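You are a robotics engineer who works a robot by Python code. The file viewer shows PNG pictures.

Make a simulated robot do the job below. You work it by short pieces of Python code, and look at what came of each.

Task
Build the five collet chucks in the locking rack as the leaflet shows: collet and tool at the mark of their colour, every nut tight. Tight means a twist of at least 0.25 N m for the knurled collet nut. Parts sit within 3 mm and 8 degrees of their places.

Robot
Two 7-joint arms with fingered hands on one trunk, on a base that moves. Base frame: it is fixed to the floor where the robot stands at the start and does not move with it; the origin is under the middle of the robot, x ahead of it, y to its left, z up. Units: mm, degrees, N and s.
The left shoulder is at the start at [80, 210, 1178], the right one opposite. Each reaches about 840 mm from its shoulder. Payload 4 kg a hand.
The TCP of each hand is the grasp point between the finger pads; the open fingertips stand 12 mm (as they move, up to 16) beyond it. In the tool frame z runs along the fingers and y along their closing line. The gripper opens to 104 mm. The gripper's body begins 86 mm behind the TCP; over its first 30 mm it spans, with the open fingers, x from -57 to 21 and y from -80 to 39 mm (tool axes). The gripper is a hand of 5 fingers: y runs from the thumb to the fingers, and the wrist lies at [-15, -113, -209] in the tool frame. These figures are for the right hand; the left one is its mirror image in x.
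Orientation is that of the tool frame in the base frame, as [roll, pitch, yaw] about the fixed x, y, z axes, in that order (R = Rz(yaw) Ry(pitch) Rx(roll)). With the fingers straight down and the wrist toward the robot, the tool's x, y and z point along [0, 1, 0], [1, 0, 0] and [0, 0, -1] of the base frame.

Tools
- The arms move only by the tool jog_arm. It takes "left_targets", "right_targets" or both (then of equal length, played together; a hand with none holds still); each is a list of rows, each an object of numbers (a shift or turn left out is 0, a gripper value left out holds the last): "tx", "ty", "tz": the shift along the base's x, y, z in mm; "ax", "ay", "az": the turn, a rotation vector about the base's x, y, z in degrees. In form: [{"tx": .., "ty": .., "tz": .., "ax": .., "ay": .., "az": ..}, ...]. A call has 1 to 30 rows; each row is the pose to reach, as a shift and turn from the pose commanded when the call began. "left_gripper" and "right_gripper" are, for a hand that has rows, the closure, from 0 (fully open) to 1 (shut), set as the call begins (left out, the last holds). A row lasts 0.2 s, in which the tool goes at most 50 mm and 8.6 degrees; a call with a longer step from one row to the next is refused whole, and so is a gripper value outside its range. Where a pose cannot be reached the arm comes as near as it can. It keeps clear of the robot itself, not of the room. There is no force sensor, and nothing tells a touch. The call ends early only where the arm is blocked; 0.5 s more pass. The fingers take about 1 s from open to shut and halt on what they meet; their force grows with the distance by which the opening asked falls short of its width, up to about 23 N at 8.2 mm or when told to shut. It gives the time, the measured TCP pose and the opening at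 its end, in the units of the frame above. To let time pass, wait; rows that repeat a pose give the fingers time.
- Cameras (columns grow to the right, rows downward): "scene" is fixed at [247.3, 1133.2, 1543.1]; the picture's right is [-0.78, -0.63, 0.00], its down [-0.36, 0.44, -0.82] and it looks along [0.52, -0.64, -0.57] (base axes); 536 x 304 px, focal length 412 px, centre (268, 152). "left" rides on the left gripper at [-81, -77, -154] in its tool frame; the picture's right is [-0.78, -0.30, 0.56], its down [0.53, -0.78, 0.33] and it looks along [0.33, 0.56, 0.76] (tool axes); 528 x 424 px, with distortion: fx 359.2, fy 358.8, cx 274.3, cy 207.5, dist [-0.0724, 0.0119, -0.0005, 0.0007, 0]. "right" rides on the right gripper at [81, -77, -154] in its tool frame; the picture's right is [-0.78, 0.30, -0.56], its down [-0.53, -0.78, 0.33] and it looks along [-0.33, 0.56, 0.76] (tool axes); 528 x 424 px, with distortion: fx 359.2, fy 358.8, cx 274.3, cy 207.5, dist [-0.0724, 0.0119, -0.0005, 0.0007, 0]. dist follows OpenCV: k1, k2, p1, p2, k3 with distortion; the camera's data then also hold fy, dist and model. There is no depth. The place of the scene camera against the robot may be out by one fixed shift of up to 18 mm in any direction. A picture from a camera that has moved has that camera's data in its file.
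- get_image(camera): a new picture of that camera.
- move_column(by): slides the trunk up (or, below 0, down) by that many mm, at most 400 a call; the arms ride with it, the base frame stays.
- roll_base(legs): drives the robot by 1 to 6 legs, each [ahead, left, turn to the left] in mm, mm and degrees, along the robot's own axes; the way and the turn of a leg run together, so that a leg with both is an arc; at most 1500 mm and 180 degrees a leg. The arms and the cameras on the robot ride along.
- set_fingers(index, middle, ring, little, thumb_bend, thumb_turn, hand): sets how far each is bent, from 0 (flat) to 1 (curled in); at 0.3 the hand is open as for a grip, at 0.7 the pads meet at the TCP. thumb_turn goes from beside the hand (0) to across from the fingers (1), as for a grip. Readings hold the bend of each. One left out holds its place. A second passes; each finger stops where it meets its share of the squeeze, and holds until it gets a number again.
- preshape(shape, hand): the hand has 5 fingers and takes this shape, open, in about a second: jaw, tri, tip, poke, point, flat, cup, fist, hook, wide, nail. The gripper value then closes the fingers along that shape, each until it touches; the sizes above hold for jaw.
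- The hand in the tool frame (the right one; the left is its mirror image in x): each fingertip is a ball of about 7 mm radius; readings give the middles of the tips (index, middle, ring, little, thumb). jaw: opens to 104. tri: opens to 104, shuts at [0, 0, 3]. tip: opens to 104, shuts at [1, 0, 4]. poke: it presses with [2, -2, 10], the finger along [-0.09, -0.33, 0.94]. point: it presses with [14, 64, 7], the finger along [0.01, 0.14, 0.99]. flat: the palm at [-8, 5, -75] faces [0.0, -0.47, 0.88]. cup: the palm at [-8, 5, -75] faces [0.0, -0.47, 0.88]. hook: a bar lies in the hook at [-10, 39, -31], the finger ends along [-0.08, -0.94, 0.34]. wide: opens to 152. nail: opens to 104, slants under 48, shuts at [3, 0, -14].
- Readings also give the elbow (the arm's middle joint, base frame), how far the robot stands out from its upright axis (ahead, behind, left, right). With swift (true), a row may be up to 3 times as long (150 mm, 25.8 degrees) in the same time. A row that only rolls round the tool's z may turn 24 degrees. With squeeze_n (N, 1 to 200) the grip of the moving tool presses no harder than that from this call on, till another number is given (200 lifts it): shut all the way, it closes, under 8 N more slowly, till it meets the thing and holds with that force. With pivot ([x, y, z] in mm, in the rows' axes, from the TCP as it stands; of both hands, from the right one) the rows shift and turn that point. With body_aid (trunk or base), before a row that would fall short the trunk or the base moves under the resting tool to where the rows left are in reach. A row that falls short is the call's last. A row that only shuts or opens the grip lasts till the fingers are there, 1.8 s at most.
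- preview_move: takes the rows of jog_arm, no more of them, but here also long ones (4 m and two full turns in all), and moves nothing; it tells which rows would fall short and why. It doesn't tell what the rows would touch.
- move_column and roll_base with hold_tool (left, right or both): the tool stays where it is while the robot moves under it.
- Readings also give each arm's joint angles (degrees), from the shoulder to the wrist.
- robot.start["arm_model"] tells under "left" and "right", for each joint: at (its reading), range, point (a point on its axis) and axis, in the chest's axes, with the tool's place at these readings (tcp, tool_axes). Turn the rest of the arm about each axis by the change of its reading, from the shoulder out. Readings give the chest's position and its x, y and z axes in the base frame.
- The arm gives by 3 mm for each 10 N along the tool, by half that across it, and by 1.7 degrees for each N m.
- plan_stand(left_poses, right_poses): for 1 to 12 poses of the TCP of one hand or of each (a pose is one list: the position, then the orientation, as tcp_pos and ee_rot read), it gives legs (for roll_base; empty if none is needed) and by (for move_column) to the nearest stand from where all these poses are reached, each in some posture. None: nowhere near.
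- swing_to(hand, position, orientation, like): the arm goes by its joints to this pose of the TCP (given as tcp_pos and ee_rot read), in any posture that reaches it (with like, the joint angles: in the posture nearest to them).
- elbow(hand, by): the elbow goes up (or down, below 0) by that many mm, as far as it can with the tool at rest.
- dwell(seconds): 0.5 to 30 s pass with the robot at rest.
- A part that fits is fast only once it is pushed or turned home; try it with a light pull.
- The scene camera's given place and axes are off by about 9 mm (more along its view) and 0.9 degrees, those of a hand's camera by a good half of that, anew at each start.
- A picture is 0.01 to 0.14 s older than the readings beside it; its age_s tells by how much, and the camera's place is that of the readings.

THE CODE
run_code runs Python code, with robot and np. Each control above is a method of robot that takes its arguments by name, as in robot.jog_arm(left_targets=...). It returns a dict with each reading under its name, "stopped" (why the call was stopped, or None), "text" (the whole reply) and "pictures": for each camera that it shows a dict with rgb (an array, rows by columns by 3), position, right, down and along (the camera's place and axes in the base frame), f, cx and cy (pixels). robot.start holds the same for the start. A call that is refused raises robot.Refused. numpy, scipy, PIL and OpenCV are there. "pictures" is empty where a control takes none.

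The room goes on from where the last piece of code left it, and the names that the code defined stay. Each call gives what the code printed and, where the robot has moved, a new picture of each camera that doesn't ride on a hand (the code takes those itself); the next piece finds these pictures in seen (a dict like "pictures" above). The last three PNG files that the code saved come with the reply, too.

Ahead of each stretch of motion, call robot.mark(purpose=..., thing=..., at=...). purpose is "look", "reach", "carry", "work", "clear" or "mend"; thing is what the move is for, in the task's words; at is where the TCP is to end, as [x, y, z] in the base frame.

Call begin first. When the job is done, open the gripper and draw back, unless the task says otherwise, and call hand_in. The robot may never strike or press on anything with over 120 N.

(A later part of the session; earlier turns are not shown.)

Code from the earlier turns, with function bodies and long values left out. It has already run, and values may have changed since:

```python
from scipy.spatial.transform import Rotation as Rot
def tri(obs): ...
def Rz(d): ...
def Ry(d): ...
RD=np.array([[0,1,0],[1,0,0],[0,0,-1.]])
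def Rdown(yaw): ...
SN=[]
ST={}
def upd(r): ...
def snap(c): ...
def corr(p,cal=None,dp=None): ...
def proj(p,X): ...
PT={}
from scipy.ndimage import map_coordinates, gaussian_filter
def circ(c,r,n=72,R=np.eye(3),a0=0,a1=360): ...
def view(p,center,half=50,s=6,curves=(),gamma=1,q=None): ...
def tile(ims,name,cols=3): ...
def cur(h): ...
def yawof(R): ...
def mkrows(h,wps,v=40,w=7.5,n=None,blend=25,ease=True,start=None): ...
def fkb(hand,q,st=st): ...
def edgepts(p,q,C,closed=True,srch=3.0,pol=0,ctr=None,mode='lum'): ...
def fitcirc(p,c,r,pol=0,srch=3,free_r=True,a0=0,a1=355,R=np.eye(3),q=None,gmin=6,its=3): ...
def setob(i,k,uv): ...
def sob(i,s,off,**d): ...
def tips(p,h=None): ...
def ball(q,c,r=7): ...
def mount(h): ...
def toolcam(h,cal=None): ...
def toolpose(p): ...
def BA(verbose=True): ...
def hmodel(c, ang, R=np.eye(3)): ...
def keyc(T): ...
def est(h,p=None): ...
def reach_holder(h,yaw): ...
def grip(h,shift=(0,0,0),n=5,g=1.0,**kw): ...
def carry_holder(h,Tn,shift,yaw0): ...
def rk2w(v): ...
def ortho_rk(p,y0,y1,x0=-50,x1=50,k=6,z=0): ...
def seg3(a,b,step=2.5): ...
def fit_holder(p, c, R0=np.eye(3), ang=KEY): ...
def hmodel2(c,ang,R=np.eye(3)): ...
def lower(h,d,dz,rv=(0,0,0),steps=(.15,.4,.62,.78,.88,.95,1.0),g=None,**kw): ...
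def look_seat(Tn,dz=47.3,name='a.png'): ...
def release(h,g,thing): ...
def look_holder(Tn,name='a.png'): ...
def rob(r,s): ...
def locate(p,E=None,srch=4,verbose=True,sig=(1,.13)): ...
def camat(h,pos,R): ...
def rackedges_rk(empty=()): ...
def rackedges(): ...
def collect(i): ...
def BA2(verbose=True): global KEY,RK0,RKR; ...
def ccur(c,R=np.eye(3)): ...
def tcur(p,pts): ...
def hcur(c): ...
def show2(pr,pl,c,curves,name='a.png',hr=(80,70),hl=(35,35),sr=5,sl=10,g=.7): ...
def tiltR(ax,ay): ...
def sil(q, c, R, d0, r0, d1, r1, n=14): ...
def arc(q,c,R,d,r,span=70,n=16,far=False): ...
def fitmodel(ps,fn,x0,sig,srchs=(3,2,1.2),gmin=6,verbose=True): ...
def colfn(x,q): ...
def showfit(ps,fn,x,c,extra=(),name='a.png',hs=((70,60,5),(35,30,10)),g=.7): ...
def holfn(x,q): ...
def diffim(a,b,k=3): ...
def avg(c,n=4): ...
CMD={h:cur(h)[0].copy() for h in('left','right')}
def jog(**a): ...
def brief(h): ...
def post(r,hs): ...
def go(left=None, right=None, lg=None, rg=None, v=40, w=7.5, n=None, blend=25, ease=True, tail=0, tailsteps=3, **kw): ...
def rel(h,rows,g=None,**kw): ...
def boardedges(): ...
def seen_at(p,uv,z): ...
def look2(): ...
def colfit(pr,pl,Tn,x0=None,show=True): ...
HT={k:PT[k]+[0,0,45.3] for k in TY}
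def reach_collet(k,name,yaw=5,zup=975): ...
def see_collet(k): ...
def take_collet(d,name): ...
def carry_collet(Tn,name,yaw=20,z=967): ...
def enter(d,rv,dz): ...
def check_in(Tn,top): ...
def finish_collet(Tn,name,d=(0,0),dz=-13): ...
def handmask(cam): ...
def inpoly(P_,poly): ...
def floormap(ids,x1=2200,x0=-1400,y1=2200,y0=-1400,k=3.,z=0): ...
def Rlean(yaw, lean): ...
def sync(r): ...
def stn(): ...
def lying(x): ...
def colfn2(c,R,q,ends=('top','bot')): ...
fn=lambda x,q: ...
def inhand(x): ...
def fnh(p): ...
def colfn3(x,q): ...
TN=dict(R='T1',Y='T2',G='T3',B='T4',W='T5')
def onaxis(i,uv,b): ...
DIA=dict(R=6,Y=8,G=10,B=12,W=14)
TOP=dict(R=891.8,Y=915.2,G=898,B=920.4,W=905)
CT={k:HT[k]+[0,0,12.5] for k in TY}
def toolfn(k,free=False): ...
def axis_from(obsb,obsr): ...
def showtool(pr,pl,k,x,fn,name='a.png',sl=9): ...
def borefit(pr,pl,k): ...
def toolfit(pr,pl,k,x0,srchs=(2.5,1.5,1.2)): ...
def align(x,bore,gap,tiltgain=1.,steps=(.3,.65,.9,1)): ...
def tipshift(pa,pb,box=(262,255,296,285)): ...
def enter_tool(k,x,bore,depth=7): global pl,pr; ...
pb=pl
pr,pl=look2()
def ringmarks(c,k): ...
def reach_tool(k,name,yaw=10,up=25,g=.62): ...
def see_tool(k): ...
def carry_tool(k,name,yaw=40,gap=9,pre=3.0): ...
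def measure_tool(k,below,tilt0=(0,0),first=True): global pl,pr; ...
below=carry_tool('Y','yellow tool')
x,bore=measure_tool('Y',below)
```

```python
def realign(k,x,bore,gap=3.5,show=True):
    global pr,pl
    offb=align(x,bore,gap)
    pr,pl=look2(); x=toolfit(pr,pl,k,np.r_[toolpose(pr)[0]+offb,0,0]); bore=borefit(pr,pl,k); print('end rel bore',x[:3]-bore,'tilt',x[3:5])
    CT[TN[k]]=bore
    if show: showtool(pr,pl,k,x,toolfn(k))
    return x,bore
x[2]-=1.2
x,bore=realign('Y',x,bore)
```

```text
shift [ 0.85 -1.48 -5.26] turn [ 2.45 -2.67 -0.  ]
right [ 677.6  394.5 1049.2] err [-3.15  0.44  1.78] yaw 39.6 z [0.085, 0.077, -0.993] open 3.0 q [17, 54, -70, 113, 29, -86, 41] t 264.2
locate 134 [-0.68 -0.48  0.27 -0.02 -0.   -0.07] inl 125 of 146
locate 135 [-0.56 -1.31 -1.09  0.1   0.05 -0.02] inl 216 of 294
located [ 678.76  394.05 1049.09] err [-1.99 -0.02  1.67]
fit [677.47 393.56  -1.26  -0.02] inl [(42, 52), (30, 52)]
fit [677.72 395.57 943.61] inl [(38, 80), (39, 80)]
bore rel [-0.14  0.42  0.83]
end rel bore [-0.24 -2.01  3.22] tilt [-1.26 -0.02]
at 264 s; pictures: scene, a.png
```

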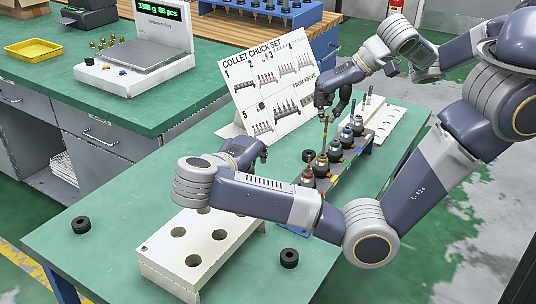

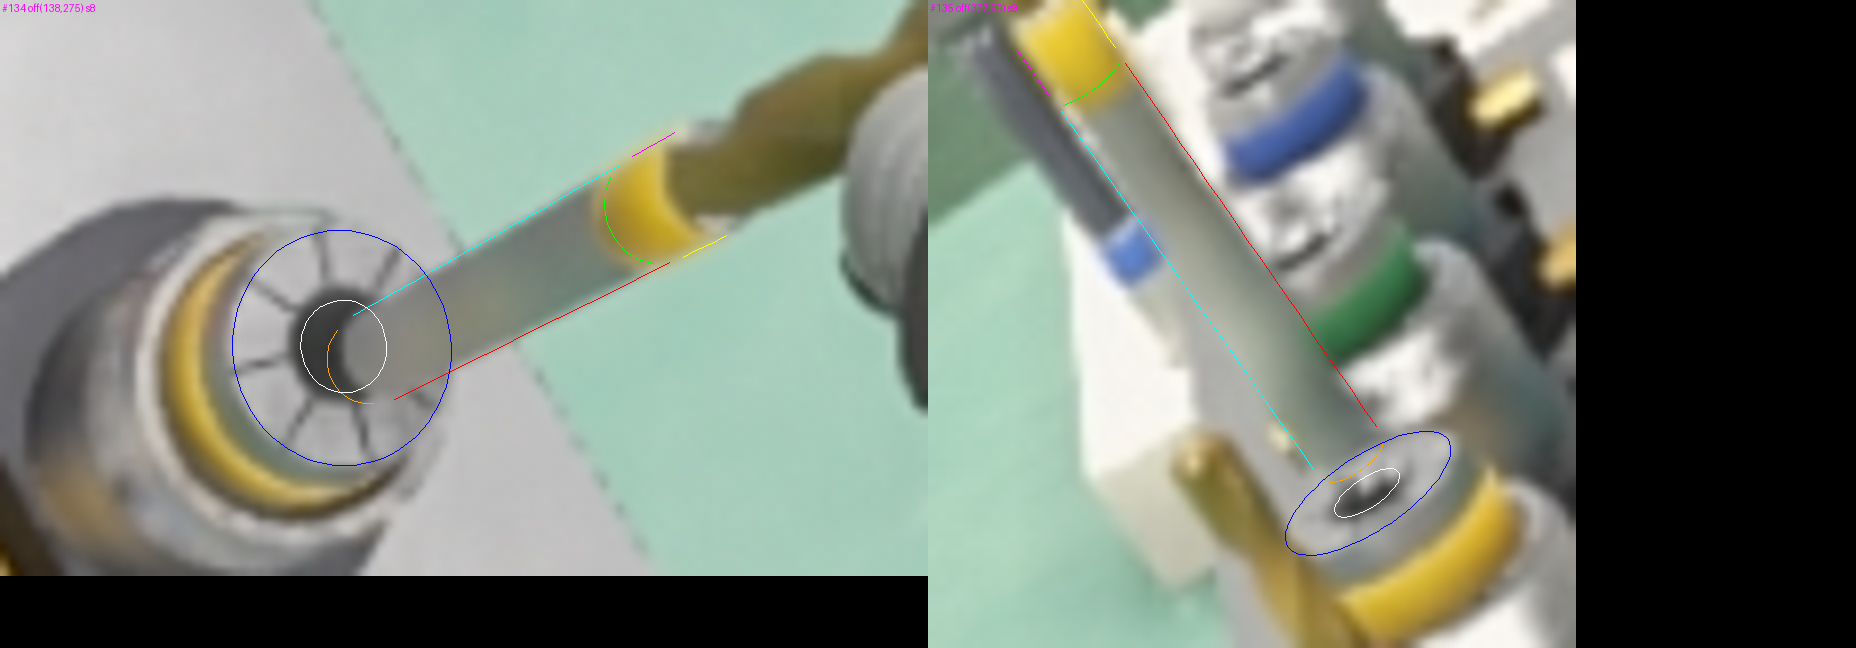

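```python
x[2]+=1.6
x,bore=realign('Y',x,bore,gap=2.5,show=False)
if np.linalg.norm((x[:3]-bore)[:2])<1.1: enter_tool('Y',x,bore)
else: showtool(pr,pl,'Y',x,toolfn('Y'))
```

```text
shift [ 0.28 -0.21 -2.34] turn [ 1.26  0.02 -0.  ]
right [ 679.7  393.6 1047.9] err [-1.33 -0.26  2.81] yaw 39.4 z [0.086, 0.098, -0.991] open 2.3 q [18, 52, -70, 113, 28, -85, 40] t 265.5
locate 136 [-0.25 -0.14  0.06  0.02 -0.01 -0.08] inl 123 of 145
locate 137 [-0.59 -1.24 -1.19  0.09  0.05 -0.01] inl 219 of 297
located [ 679.32  393.58 1046.99] err [-1.7  -0.27  1.9 ]
fit [678.77 397.06   0.98  -1.3 ] inl [(44, 52), (38, 52)]
fit [677.54 395.71 943.71] inl [(51, 80), (42, 80)]
bore rel [-0.17  0.15  0.1 ]
end rel bore [1.23 1.34 2.63] tilt [ 0.98 -1.3 ]
at 265 s; pictures: scene, a.png
```

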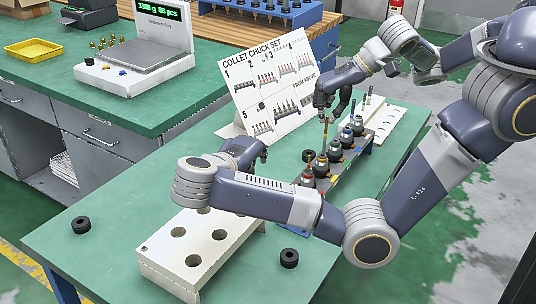

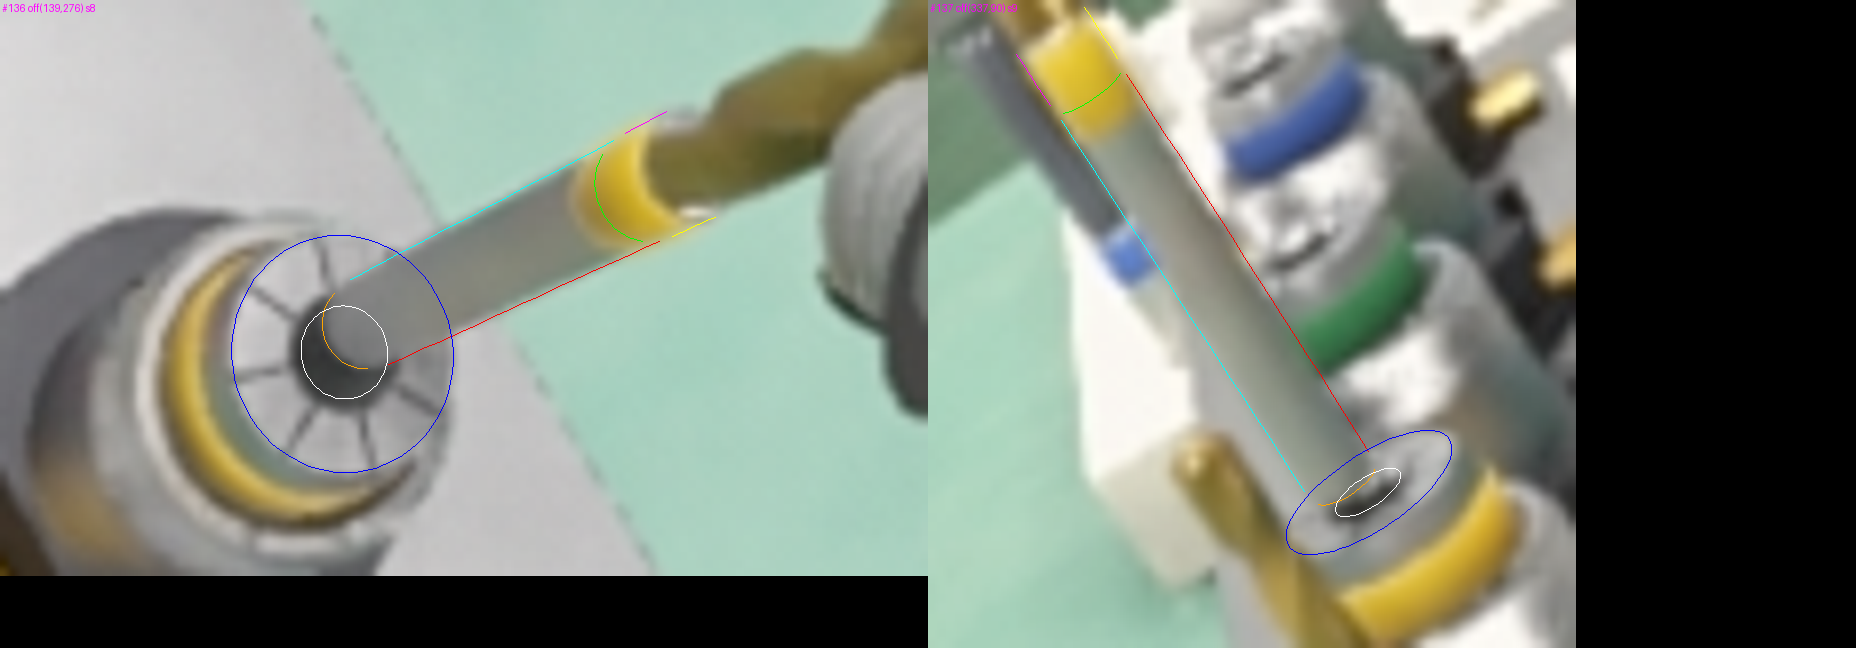

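```python
pa=pr
rv=(-.55,.55,0)
rel('right',[(0,0,-1,*rv),(0,0,-3,*rv),(0,0,-5.5,*rv),(0,0,-9,*rv)]); print(ST['right_fingertips'])
pr,pl=look2(); print('tip shift px',tipshift(pa,pr))
def show_enter(pa,bore): tile([view(pa,(230,295),(85,48),4,[],.8),view(pr,(230,295),(85,48),4,[],.8),view(pl,bore+[0,0,20],(30,38),5,[np.array([bore,bore+[0,0,60]])],.8)],'a.png')
show_enter(pa,bore)
```

```text
right [ 678.9  393.9 1038.7] err [-2.13  0.04  2.61] yaw 39.5 z [0.077, 0.09, -0.993] open 0.9 q [18, 51, -71, 112, 28, -84, 40] t 266.8
[[1.1, 8.0, 5.0], [-7.5, -4.5, -48.3], [-25.7, -6.1, -57.5], [-36.3, -8.2, -62.9], [-0.3, -9.8, 2.6]]
locate 138 [-0.15  0.17 -0.43  0.02  0.01 -0.01] inl 115 of 141
locate 139 [-0.59 -1.27 -1.07  0.09  0.05 -0.02] inl 215 of 295
located [ 679.11  393.47 1038.  ] err [-1.92 -0.39  1.91]
tip shift px (array([ 1.5 , -2.75]), 0.76)
at 267 s; pictures: scene
```

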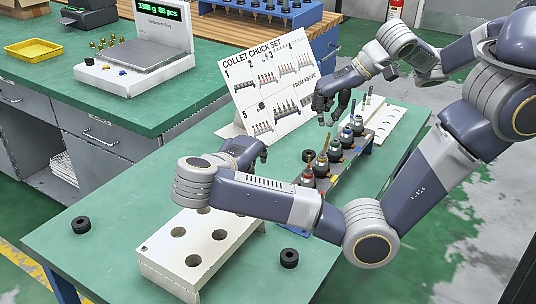

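```python
tile([view(pa,(230,295),(85,48),4,[],.8),view(pr,(230,295),(85,48),4,[],.8),view(pl,bore+[0,0,40],(50,60),4,[np.array([bore,bore+[0,0,60]])],.8)],'b.png')
```

```text
at 267 s; pictures: none, as the robot has not moved
```

```python
def show_enter(pa,bore): tile([view(pa,(230,295),(75,48),4,[],.8),view(pr,(230,295),(75,48),4,[],.8),view(pl,bore+[0,0,40],(50,60),3,[np.array([bore,bore+[0,0,60]])],.8)],'a.png')
show_enter(pa,bore)
```

```text
at 267 s; pictures: a.png
```

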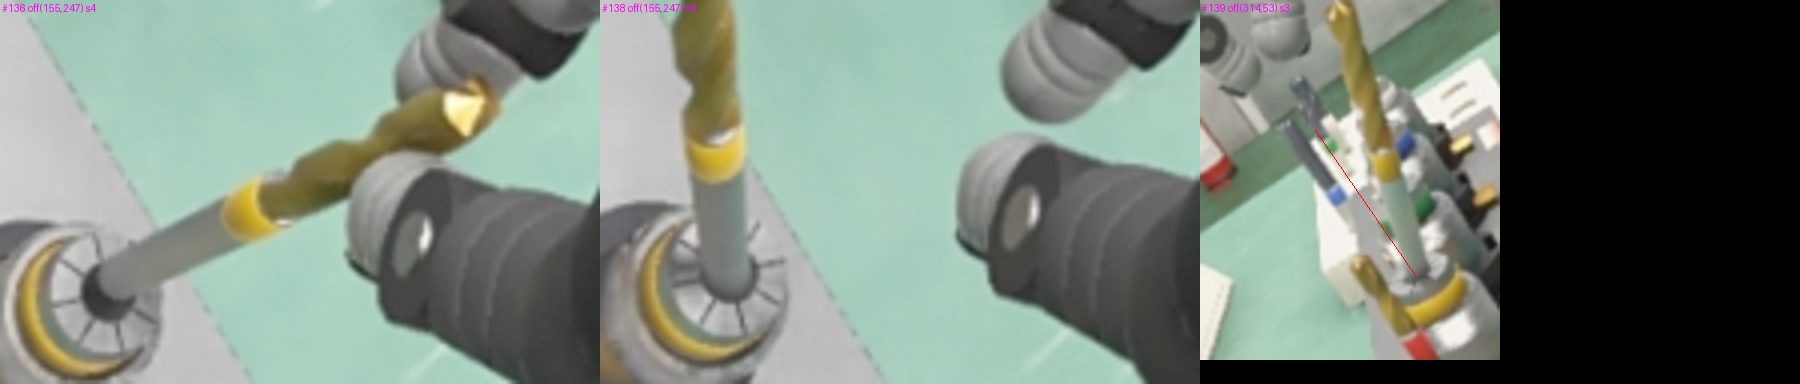

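```python
pr,pl=look2(); ps=snap('scene')
tile([view(pr,(200,250),(110,100),4,[np.array([bore,bore+[0,0,60]])],.8),view(pl,bore+[0,0,40],(60,66),6,[np.array([bore,bore+[0,0,60]])],.8)],'a.png')
```

```text
locate 140 [-0.1   0.14 -0.5   0.03  0.02 -0.02] inl 110 of 142
locate 141 [-0.6  -1.25 -1.02  0.09  0.06 -0.02] inl 217 of 294
located [ 679.14  393.45 1037.92] err [-1.89 -0.41  1.83]
at 267 s; pictures: a.png
```

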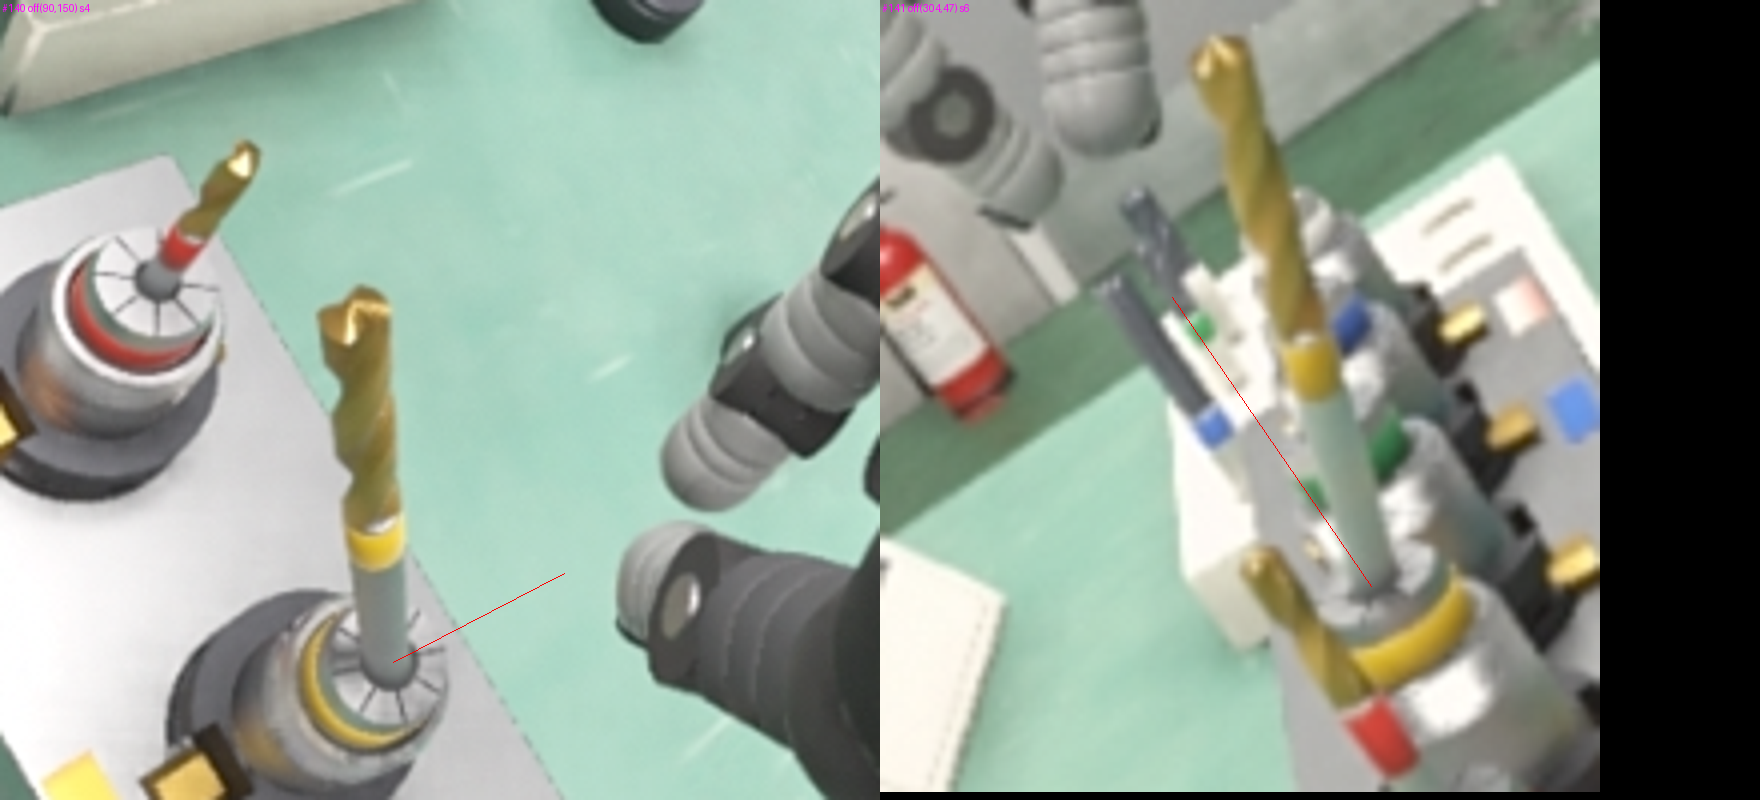

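```python
tipX,e1=tri([(corr(pr),(90+353/4,150+310/4)),(corr(pl),(304+338/6,47+55/6))])
ringX,e2=tri([(corr(pr),(90+376/4,150+538/4)),(corr(pl),(304+432/6,47+368/6))])
a=(tipX-ringX)/np.linalg.norm(tipX-ringX); print(tipX,e1,ringX,e2,a,np.degrees(np.arccos(a[2])),np.degrees(np.arctan2(a[1],a[0])),'bottom',ringX-a*56-bore)
a=(tipX-bore)/np.linalg.norm(tipX-bore); print(a,np.linalg.norm(tipX-bore))
rv=np.cross([0,0,1],a); rv=rv/np.linalg.norm(rv)*np.arccos(a[2]); Rt=Rot.from_rotvec(rv).as_matrix(); Rg=Rt@Rdown(40)
G=tipX-a*28; t=G-Rg@np.array([0,1.0,3.3]); print(G,t)
WR=[(cur('right')[0]+[0,0,35],None),(t+a*45,Rg),(t,Rg)]
print(robot.preview_move(right_targets=mkrows('right',WR))['text']); print(camat('right',t,Rg)['position'],ST['left_tcp_pos'],corr(pl)['position'])
```

```text
[ 645.42  432.19 1038.08] [0.3, 0.3] [662.13 412.46 987.66] [0.0, 0.0] [-0.3   0.35  0.89] 27.15677256229448 130.2718529674208 bottom [ 1.11 -2.76 -5.87]
[-0.3   0.34  0.89] 106.15551525722078
[ 653.89  422.57 1013.19] [ 652.13  423.06 1016.11]
every row is in reach
right fingertips at the last pose, as now bent (base frame): [[660.0, 427.0, 1010.0], [640.0, 431.0, 1061.0], [645.0, 421.0, 1077.0], [648.0, 414.0, 1087.0], [646.0, 415.0, 1012.0]]
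[ 510.98  481.63 1111.01] [706.8, 607.8, 1003.4] [ 589.47  728.16 1096.82]
at 267 s; pictures: scene
```

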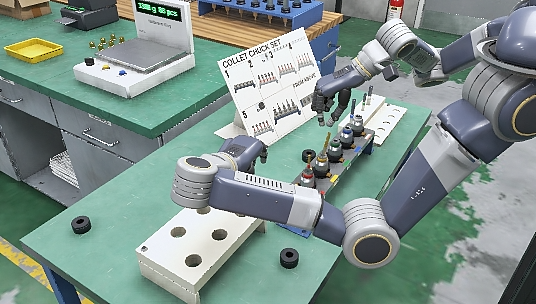

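```python
t=G-Rg@np.array([-.2,1.9,3.3]); e=toolpose(pr)[0]-CMD['right']
robot.mark(purpose='mend',thing='yellow tool',at=t.tolist())
upd(robot.preshape(shape='tri',hand='right'))
go(right=[(t-e*.7+a*14,Rg),(t-e*.7,Rg)],rg=.62,v=16,w=5,blend=6)
pr,pl=look2(); print(ST['right_fingertips']); tp,tR=toolpose(pr)
print('G in tool',tR.T@(G-tp),'tip',tR.T@(tipX-tp))
ax=[np.array([tipX,bore])]+tcur(pr,[np.array([[-.2,1.9,-30],[-.2,1.9,80]])])
tile([view(pr,(240,275),(100,65),4,ax,.8),view(pl,bore+[0,0,60],(55,65),4,ax,.8)],'a.png')
```

```text
right [ 651.9  423.1 1016.9] err [-0.75  0.19  2.17] yaw 40.4 z [0.3, -0.341, -0.891] open 40.0 q [-8, 62, -80, 100, 17, -106, 47] t 269.7
locate 143 [-0.23  0.59 -0.41  0.02  0.06  0.05] inl 108 of 141
locate 144 [-0.45 -1.29 -1.17  0.08  0.06 -0.03] inl 186 of 280
located [ 652.01  422.5  1015.9 ] err [-0.63 -0.4   1.17]
[[9.3, 27.3, 4.0], [-9.3, 27.2, 4.1], [-24.7, -7.6, -55.1], [-37.0, -7.8, -62.0], [0.4, -27.4, 2.3]]
G in tool [0.2  1.45 2.95] tip [  0.27   1.45 -25.05]
at 270 s; pictures: scene, a.png
```

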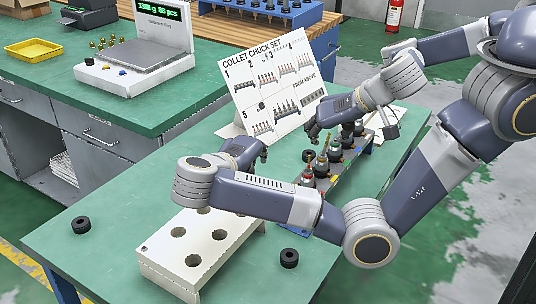

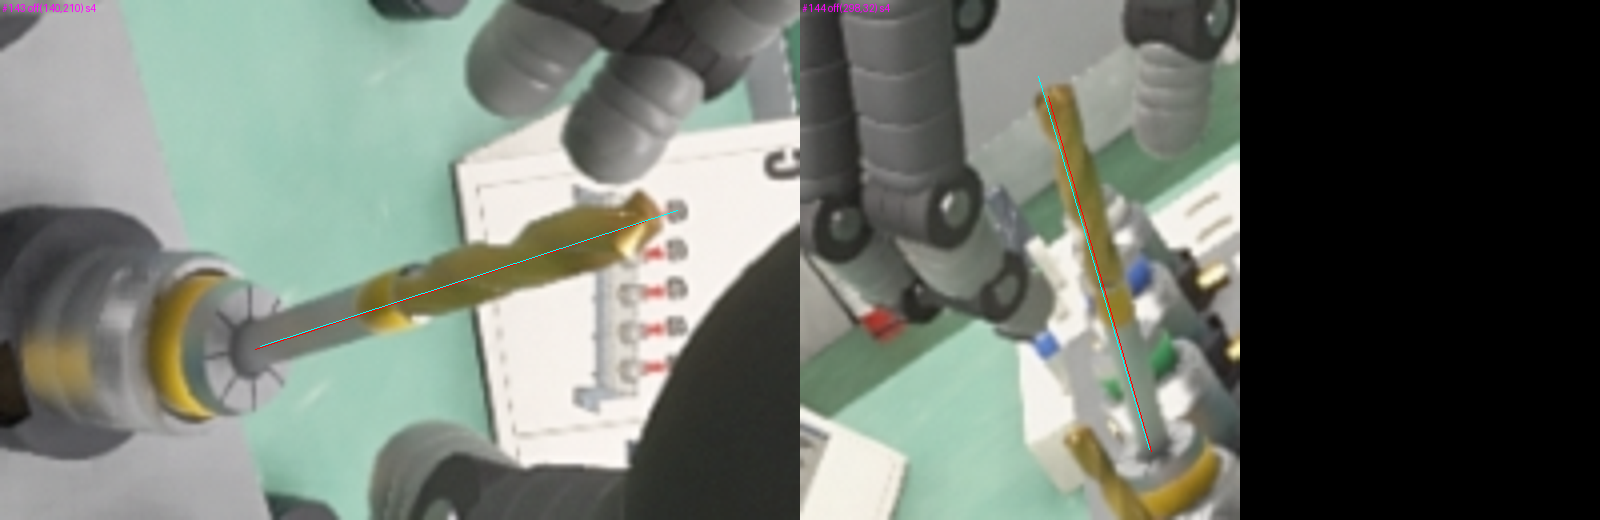

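```python
rel('right',[(0,0,0)],g=.995,squeeze_n=4); print(ST['right_fingertips'])
pr,pl=look2()
ax=[np.array([tipX,bore])]
tile([view(pr,(240,275),(100,65),4,ax,.8),view(pl,bore+[0,0,60],(55,65),4,ax,.8)],'a.png')
```

```text
right [ 651.8  423.4 1017. ] err [-0.85  0.49  2.27] yaw 40.3 z [0.299, -0.342, -0.891] open 0.4 q [-8, 62, -80, 100, 17, -106, 47] t 272.0
[[9.2, 5.8, 3.6], [-9.4, 3.3, 3.0], [-24.9, -7.2, -58.7], [-35.5, -7.5, -65.3], [0.0, -8.6, 2.5]]
locate 145 [-0.2   0.48 -0.44  0.01  0.07  0.07] inl 104 of 138
locate 146 [-0.47 -1.32 -1.26  0.09  0.05 -0.03] inl 182 of 282
located [ 652.    422.78 1015.96] err [-0.64 -0.12  1.24]
at 272 s; pictures: scene, a.png
```

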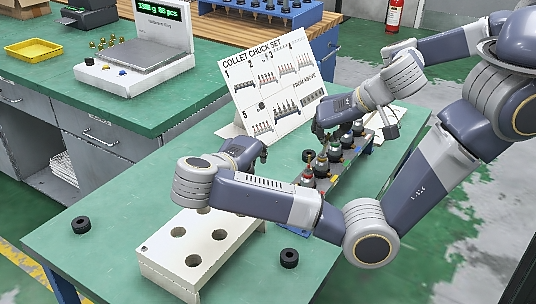

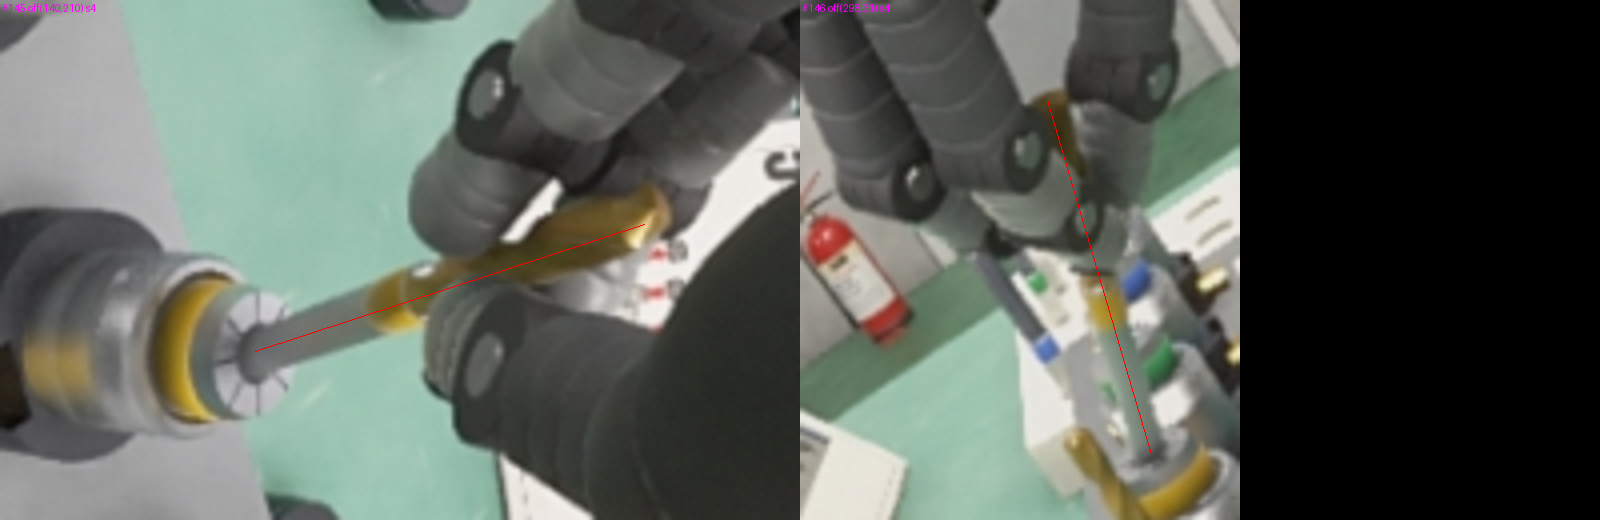

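```python
tp,tR=toolpose(pr); piv=bore-[0,0,2]; Gc=tp+tR@np.array([.3,1.4,3.2]); a=(Gc-piv)/np.linalg.norm(Gc-piv)
rv=np.cross(a,[0,0,1]); rv=rv/np.linalg.norm(rv)*np.arccos(a[2])
rows=[]
for s in (.1,.27,.47,.67,.85,.96,1):
    Rs=Rot.from_rotvec(rv*s).as_matrix(); d=piv+Rs@(tp-piv)-tp; d[2]-=1.5*s; rows.append((*d,*np.degrees(rv*s)))
rel('right',rows); print(ST['right_fingertips'])
pr,pl=look2(); tp,tR=toolpose(pr); print(tp+tR@np.array([.3,1.4,3.2])-bore)
ax=[np.array([bore+[0,0,100],bore])]
tile([view(pr,(240,275),(100,65),4,ax,.8),view(pl,bore+[0,0,50],(55,65),4,ax,.8)],'a.png')
```

```text
right [ 677.8  394.6 1023.6] err [ 0.51 -0.11  1.58] yaw 40.2 z [0.003, -0.004, -1.0] open 0.4 q [14, 54, -69, 107, 32, -88, 39] t 273.9
[[9.2, 5.8, 3.6], [-9.4, 3.3, 3.0], [-24.6, -5.8, -62.0], [-37.1, -6.2, -68.8], [-0.6, -8.0, 3.4]]
locate 147 [-0.41 -0.84 -0.36 -0.06 -0.   -0.06] inl 135 of 163
locate 148 [-0.58 -1.32 -1.13  0.09  0.04 -0.02] inl 225 of 301
located [ 676.7   394.57 1024.2 ] err [-0.6  -0.14  2.18]
[ 0.04 -0.03 77.28]
at 274 s; pictures: scene, a.png
```

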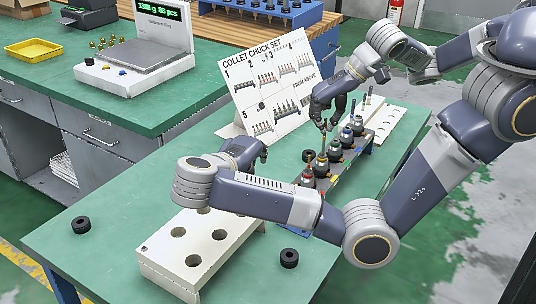

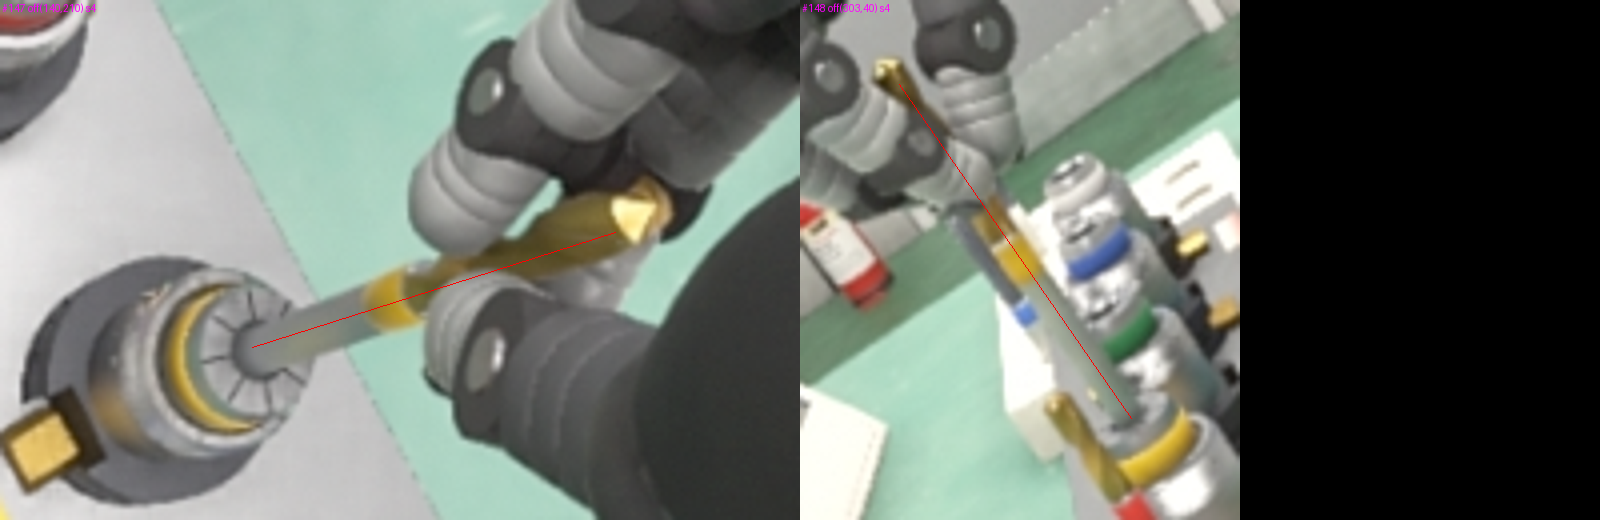

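```python
pa=pr
rel('right',[(-.2,0,-3),(-.2,0,-8),(-.2,0,-16),(-.2,0,-24),(-.2,0,-30)])
pr,pl=look2(); sh,s=tipshift(pa,pr,(285,252,310,275)); print(sh,s)
def seat_view(k,name='b.png'):
    c=CT[TN[k]]; cv=[np.array([c,c+[0,0,80]]),circ(c+[0,0,10.3],DIA[k]/2),circ(c+[0,0,18.5],DIA[k]/2)]
    tile([view(pr,c+[0,0,25],(70,40),5,cv,.8),view(pl,c+[0,0,25],(25,25),8,cv,.8)],name)
if np.linalg.norm(sh)<3 and s>.85:
    release('right',.68,'yellow tool'); pr,pl=look2()
seat_view('Y')
```

```text
right [675.7 394.  993.3] err [-1.39 -0.71  1.28] yaw 40.2 z [0.003, -0.004, -1.0] open 0.4 q [16, 50, -74, 106, 28, -84, 38] t 275.3
locate 149 [ 0.11  0.03 -0.52  0.06  0.03 -0.06] inl 125 of 162
locate 150 [-0.65 -1.22 -1.01  0.11  0.04 -0.02] inl 220 of 293
located [676.28 394.63 992.77] err [-0.81 -0.08  0.76]
[-0.5  0. ] 0.99
right [675.6 394.1 993.6] err [-1.49 -0.61  1.58] yaw 40.2 z [0.003, -0.004, -1.0] open 34.6 q [16, 50, -74, 106, 28, -84, 38] t 276.4
locate 151 [ 0.08  0.17 -0.57  0.04  0.02 -0.04] inl 122 of 149
locate 152 [-0.67 -1.26 -0.91  0.1   0.04 -0.01] inl 223 of 293
located [676.23 394.76 993.08] err [-0.86  0.05  1.06]
at 276 s; pictures: scene, b.png
```

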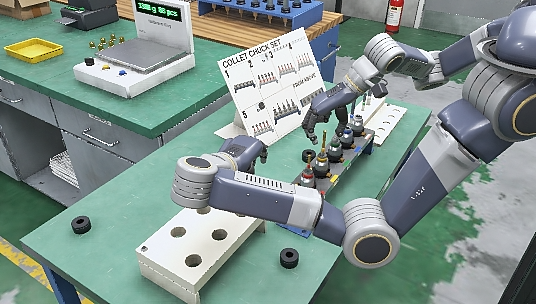

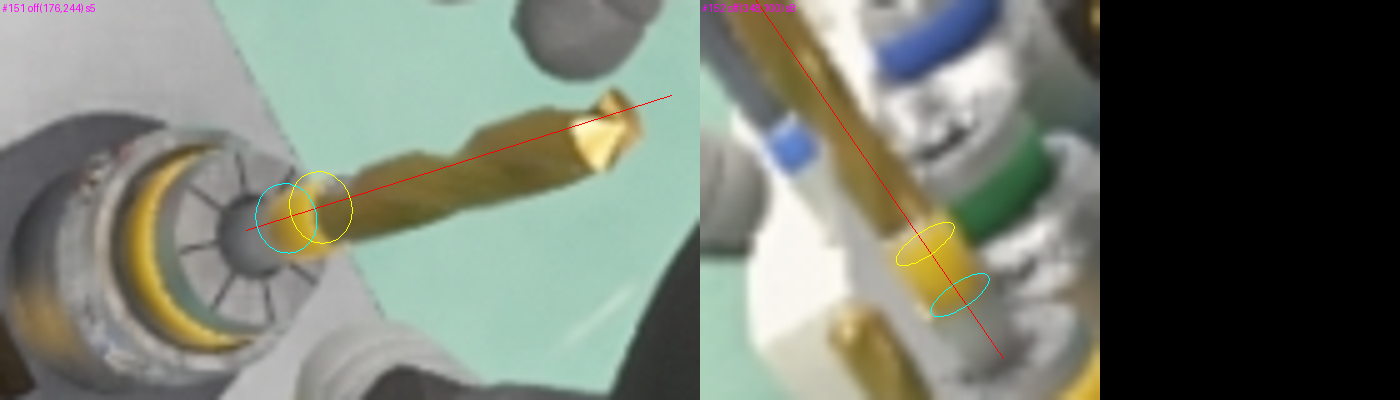

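```python
INT=np.array([0,1.5])
def reach_tool(k,name,yaw=22,zz=1035,g=.62,down=22):
    u=np.r_[PT['b'+k][:2]+[0,.7],TOP[k]]; t=u-Rdown(yaw)@np.array([INT[0],INT[1],0])-[-1,0,down-3.3+1.8]
    p0=CMD['right']
    robot.mark(purpose='reach',thing=name,at=t.tolist())
    go(right=[([p0[0],p0[1],zz],None),([725,min(t[1]+150,110),min(zz,1010)],(yaw+40)/2),([t[0],t[1],965],yaw),(t+[0,0,25],yaw)],rg=g,v=42,blend=22,tail=25,tailsteps=4)
    return see_tool(k)
def see_tool(k):
    p=snap('right'); tp,tR=toolpose(p); u=np.r_[PT['b'+k][:2]+[0,.7],TOP[k]]; b=np.r_[u[:2],832]; print(tp,'tool in hand',tR.T@(u-tp))
    tile([view(p,(245,277),(85,45),5,[np.array([b,u]),circ(b,DIA[k]/2+1),circ(u,DIA[k]/2)]+tcur(p,[np.array([[0,1.5,-20],[0,1.5,80.]]),circ([0,1.5,tp[2]-TOP[k]],DIA[k]/2)]),.8)],'a.png'); return p
p=reach_tool('G','green tool')
```

```text
right [795.6 -60.7 879.7] err [-2.29  1.74  2.2 ] yaw 21.8 z [-0.003, -0.003, -1.0] open 39.8 q [77, 41, -66, 78, 56, -64, -33] t 281.5
[796.76 -61.19 879.16] tool in hand [ -1.23   1.12 -18.84]
at 281 s; pictures: scene, a.png
```

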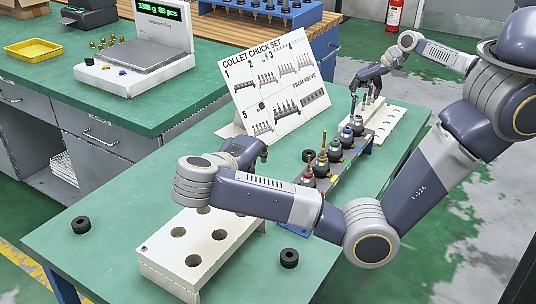

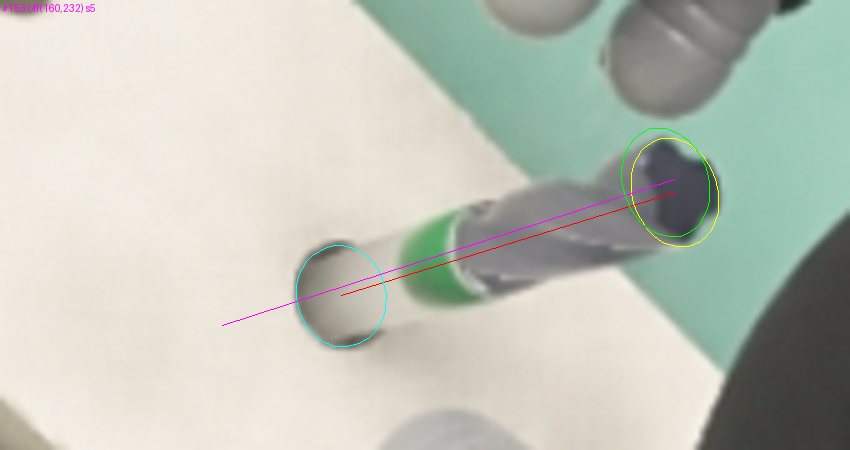

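```python
def carry_tool(k,name,shift,yaw=40,gap=7,ask=1.,sq=4.5):
    Tn=TN[k]; zg=.5*(cur('right')[0][2]+toolpose(SN[-1])[0][2]); below=zg-804.3
    if np.linalg.norm(shift)>.9: rel('right',[shift],g=.75)
    rel('right',[(0,0,0)],g=1-ask/104,squeeze_n=sq); print(ST['right_fingertips']); assert ask+.5<ST['right_opening']<DIA[k]+1
    p0=CMD['right']; z=CT[Tn][2]+below+gap-1; t=CT[Tn]-Rdown(yaw)@np.array([INT[0],INT[1],0])+[1,0,0]
    robot.mark(purpose='carry',thing=name,at=[t[0],t[1],z-gap-38])
    y0=yawof(cur('right')[1])
    wps=[(p0+[0,0,58],None),([735,min(p0[1]+50,60),p0[2]+130],(2*y0+yaw)/3),([712,min(p0[1]+200,105),z+14],(y0+yaw)/2),([t[0],t[1],z+14],yaw)]
    go(right=wps,v=32,blend=20,tail=14); print(ST['right_fingertips'],below)
    return below
src=None
def measure_tool(k,below):
    global pr,pl
    pr,pl=look2(); tp,tR=toolpose(pr); G=tp+tR@np.array([INT[0],INT[1],3]); r=DIA[k]/2
    qs=[corr(pr),corr(pl)]; ims=[gaussian_filter(np.asarray(p['rgb']).astype(float),(.5,.5,0)) for p in(pr,pl)]
    def score(ax,ay,dx=0,dy=0):
        R=tiltR(ax,ay); b=G+[dx,dy,0]-R[:,2]*(below-3); s=0
        for q,im in zip(qs,ims):
            a=proj(q,np.concatenate(sil(q,b+R[:,2]*60,R,5,r+.7,56,r+.7,16))); c=proj(q,np.concatenate(sil(q,b+R[:,2]*60,R,5,r-.7,56,r-.7,16)))
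            f_=lambda uv:np.stack([map_coordinates(im[...,j],[uv[:,1]-.5,uv[:,0]-.5],order=1,mode='nearest') for j in range(3)],1)
            s+=np.minimum(np.linalg.norm(f_(a)-f_(c),axis=1),40).mean()
        return s
    cand=sorted([(-score(ax,ay),ax,ay) for ax in np.arange(-5,5.1,.7) for ay in np.arange(-5,5.1,.7)])[:3]
    cand=sorted([(-score(ax+a,ay+b_,dx,dy),ax+a,ay+b_,dx,dy) for _,ax,ay in cand[:1] for a in(-1,0,1) for b_ in(-1,0,1) for dx in(-1.2,0,1.2) for dy in(-1.2,0,1.2)])
    _,ax,ay,dx,dy=cand[0]; b=G+[dx,dy,0]-tiltR(ax,ay)[:,2]*(below-3)
    x=toolfit(pr,pl,k,np.r_[b,ax,ay],(2,1.5,1.2)); bore=borefit(pr,pl,k); print('end rel bore',x[:3]-bore,'tilt',x[3:5])
    showtool(pr,pl,k,x,toolfn(k),sl=11); return x,bore
for k_ in('T3','T4','T5'): CT[k_]=HT[k_]+[0,0,13.2]
CT['T3']+=[.5,-.5,0]
below=carry_tool('G','green tool',np.array([.6,-1.4,0]))
x,bore=measure_tool('G',below)
```

```text
right [797.1 -64.3 878.4] err [-1.39 -0.46  0.9 ] yaw 21.8 z [-0.003, -0.003, -1.0] open 30.0 q [77, 41, -66, 77, 56, -64, -33] t 282.2
right [797.  -64.3 878.7] err [-1.49 -0.46  1.2 ] yaw 21.8 z [-0.003, -0.003, -1.0] open 0.1 q [77, 41, -66, 78, 56, -64, -33] t 283.7
[[7.9, 2.2, 3.7], [-8.8, 4.6, 3.5], [-25.1, -6.8, -57.1], [-35.9, -7.1, -64.1], [0.1, -12.9, 2.9]]
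Traceback (most recent call last):
  File "code124", line 31, in <module>
    below=carry_tool('G','green tool',np.array([.6,-1.4,0]))
  File "code124", line 5, in carry_tool
    rel('right',[(0,0,0)],g=1-ask/104,squeeze_n=sq); print(ST['right_fingertips']); assert ask+.5<ST['right_opening']<DIA[k]+1
                                                                                           ^^^^^^^^^^^^^^^^^^^^^^^^^^^^^^^^^^^
AssertionError
at 284 s; pictures: scene
```

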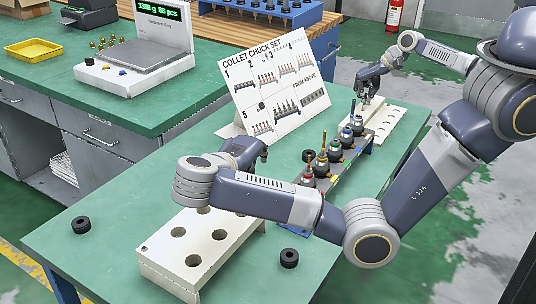

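```python
p=see_tool('G')
```

```text
[796.98 -62.17 877.77] tool in hand [ -0.24   1.31 -20.23]
at 284 s; pictures: a.png
```

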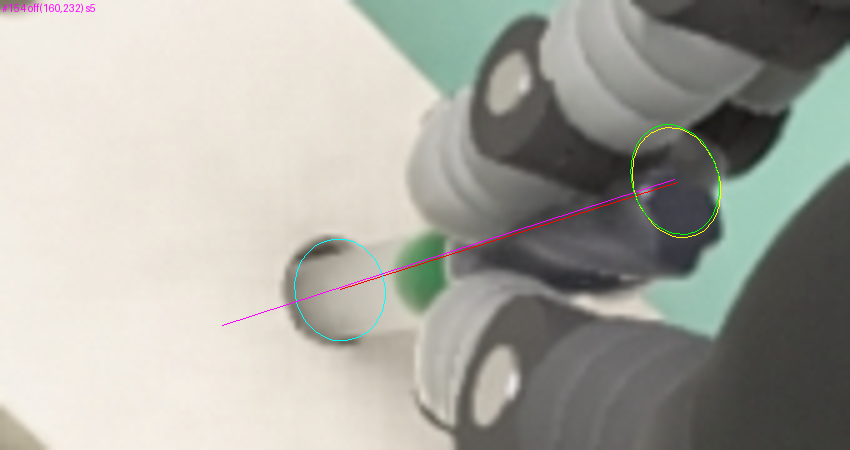

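```python
rel('right',[(0,0,0)],g=1.0,squeeze_n=4.5); print(ST['right_fingertips'])
p=see_tool('G')
```

```text
right [796.7 -64.7 879. ] err [-1.79 -0.86  1.5 ] yaw 21.7 z [-0.002, -0.001, -1.0] open 0.0 q [77, 41, -66, 78, 56, -64, -33] t 284.0
[[9.1, 1.5, 4.3], [-8.2, 4.3, 4.3], [-24.6, -7.3, -59.5], [-35.7, -7.5, -65.6], [-0.3, -12.6, 4.1]]
[796.85 -62.25 878.24] tool in hand [ -0.23   1.47 -19.76]
at 284 s; pictures: scene, a.png
```

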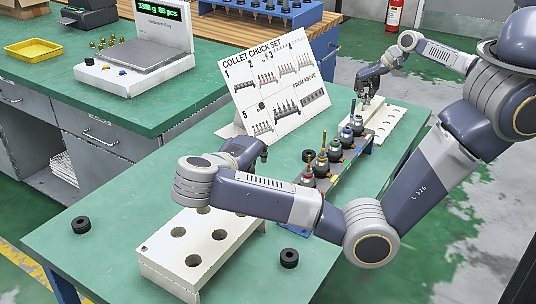

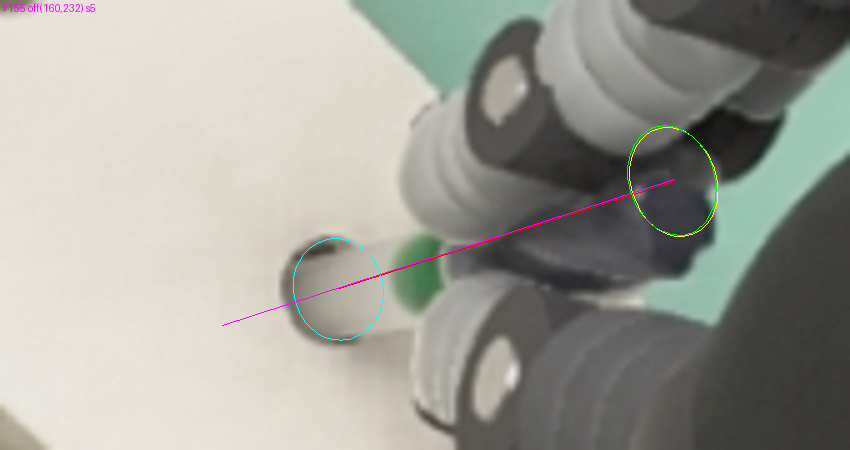

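```python
k='G'; pa=snap('right'); zg=.5*(cur('right')[0][2]+toolpose(pa)[0][2]); below=zg-804.3; print(below)
robot.mark(purpose='carry',thing='green end mill',at=[687,317,985])
rel('right',[(0,0,6),(0,0,18),(0,0,33),(0,0,46)]); print(ST['right_fingertips'])
pb=snap('right'); print(tipshift(pa,pb))
tile([view(pa,(235,295),(85,65),4,[],.8),view(pb,(235,295),(85,65),4,[],.8)],'a.png')
```

```text
74.31805691762509
right [797.4 -65.2 925.5] err [-1.09 -1.36  2.  ] yaw 21.8 z [-0.001, -0.002, -1.0] open 0.0 q [77, 46, -64, 82, 58, -69, -29] t 285.3
[[8.9, 2.8, 3.8], [-8.2, 4.3, 4.3], [-25.4, -6.0, -60.5], [-35.7, -7.5, -65.6], [-0.5, -13.3, 3.4]]
(array([ 0.25, -0.25]), 0.98)
at 285 s; pictures: scene, a.png
```

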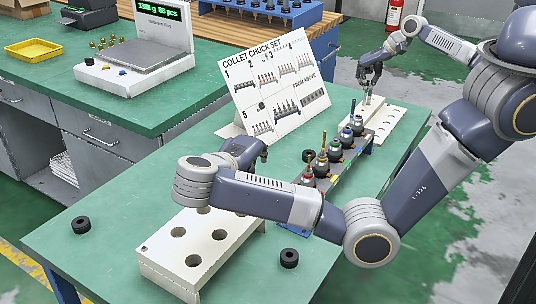

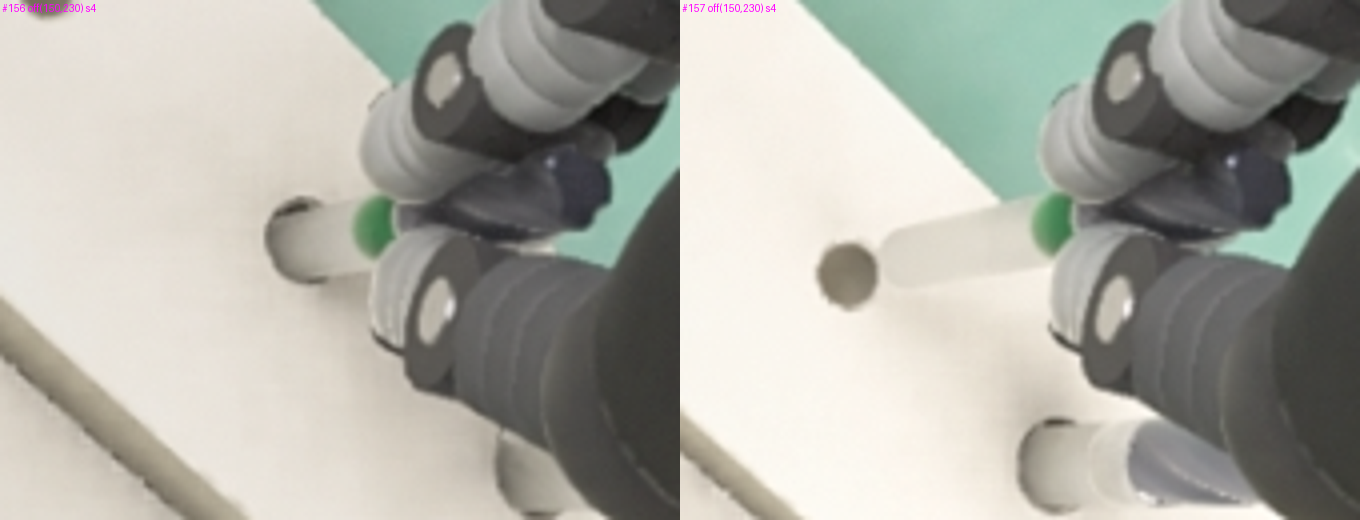

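```python
INT=np.array([-.5,-2.5])
def carry2(k,name,below,yaw=40,gap=7,wps0=None):
    Tn=TN[k]; p0=CMD['right']; z=CT[Tn][2]+below+gap-1; t=CT[Tn]-Rdown(yaw)@np.array([INT[0],INT[1],0])+[1,0,0]
    robot.mark(purpose='carry',thing=name,at=[t[0],t[1],z-gap-38])
    y0=yawof(cur('right')[1])
    wps=wps0 or [(p0+[-3,0,22],None),([735,min(p0[1]+50,60),z-15],(2*y0+yaw)/3),([712,min(p0[1]+200,105),z+14],(y0+yaw)/2)]
    go(right=wps+[([t[0],t[1],z+14],yaw)],v=32,blend=20,tail=14); print(ST['right_fingertips'],below)
carry2('G','green end mill',below)
x,bore=measure_tool('G',below)
```

```text
right [ 689.2  318.8 1024.9] err [-0.86 -0.34  1.1 ] yaw 39.9 z [0.001, 0.007, -1.0] open 0.0 q [32, 51, -73, 115, 38, -86, 30] t 290.0
[[8.9, 2.8, 3.8], [-8.8, 3.6, 4.7], [-24.6, -5.7, -61.7], [-36.7, -7.0, -66.9], [-0.1, -12.5, 3.6]] 74.31805691762509
locate 158 [ 0.06 -0.75 -0.35 -0.08 -0.13 -0.11] inl 183 of 208
locate 159 [-0.71 -1.03 -0.87  0.09  0.05 -0.01] inl 213 of 289
located [ 689.2   318.94 1025.07] err [-0.87 -0.2   1.28]
fit [686.98 321.16   2.68   1.71] inl [(46, 52), (25, 52)]
fit [687.68 316.94 942.92] inl [(34, 80), (23, 80)]
bore rel [ 0.22 -0.21 -0.56]
end rel bore [-0.71  4.22  7.89] tilt [2.68 1.71]
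at 290 s; pictures: scene, a.png
```

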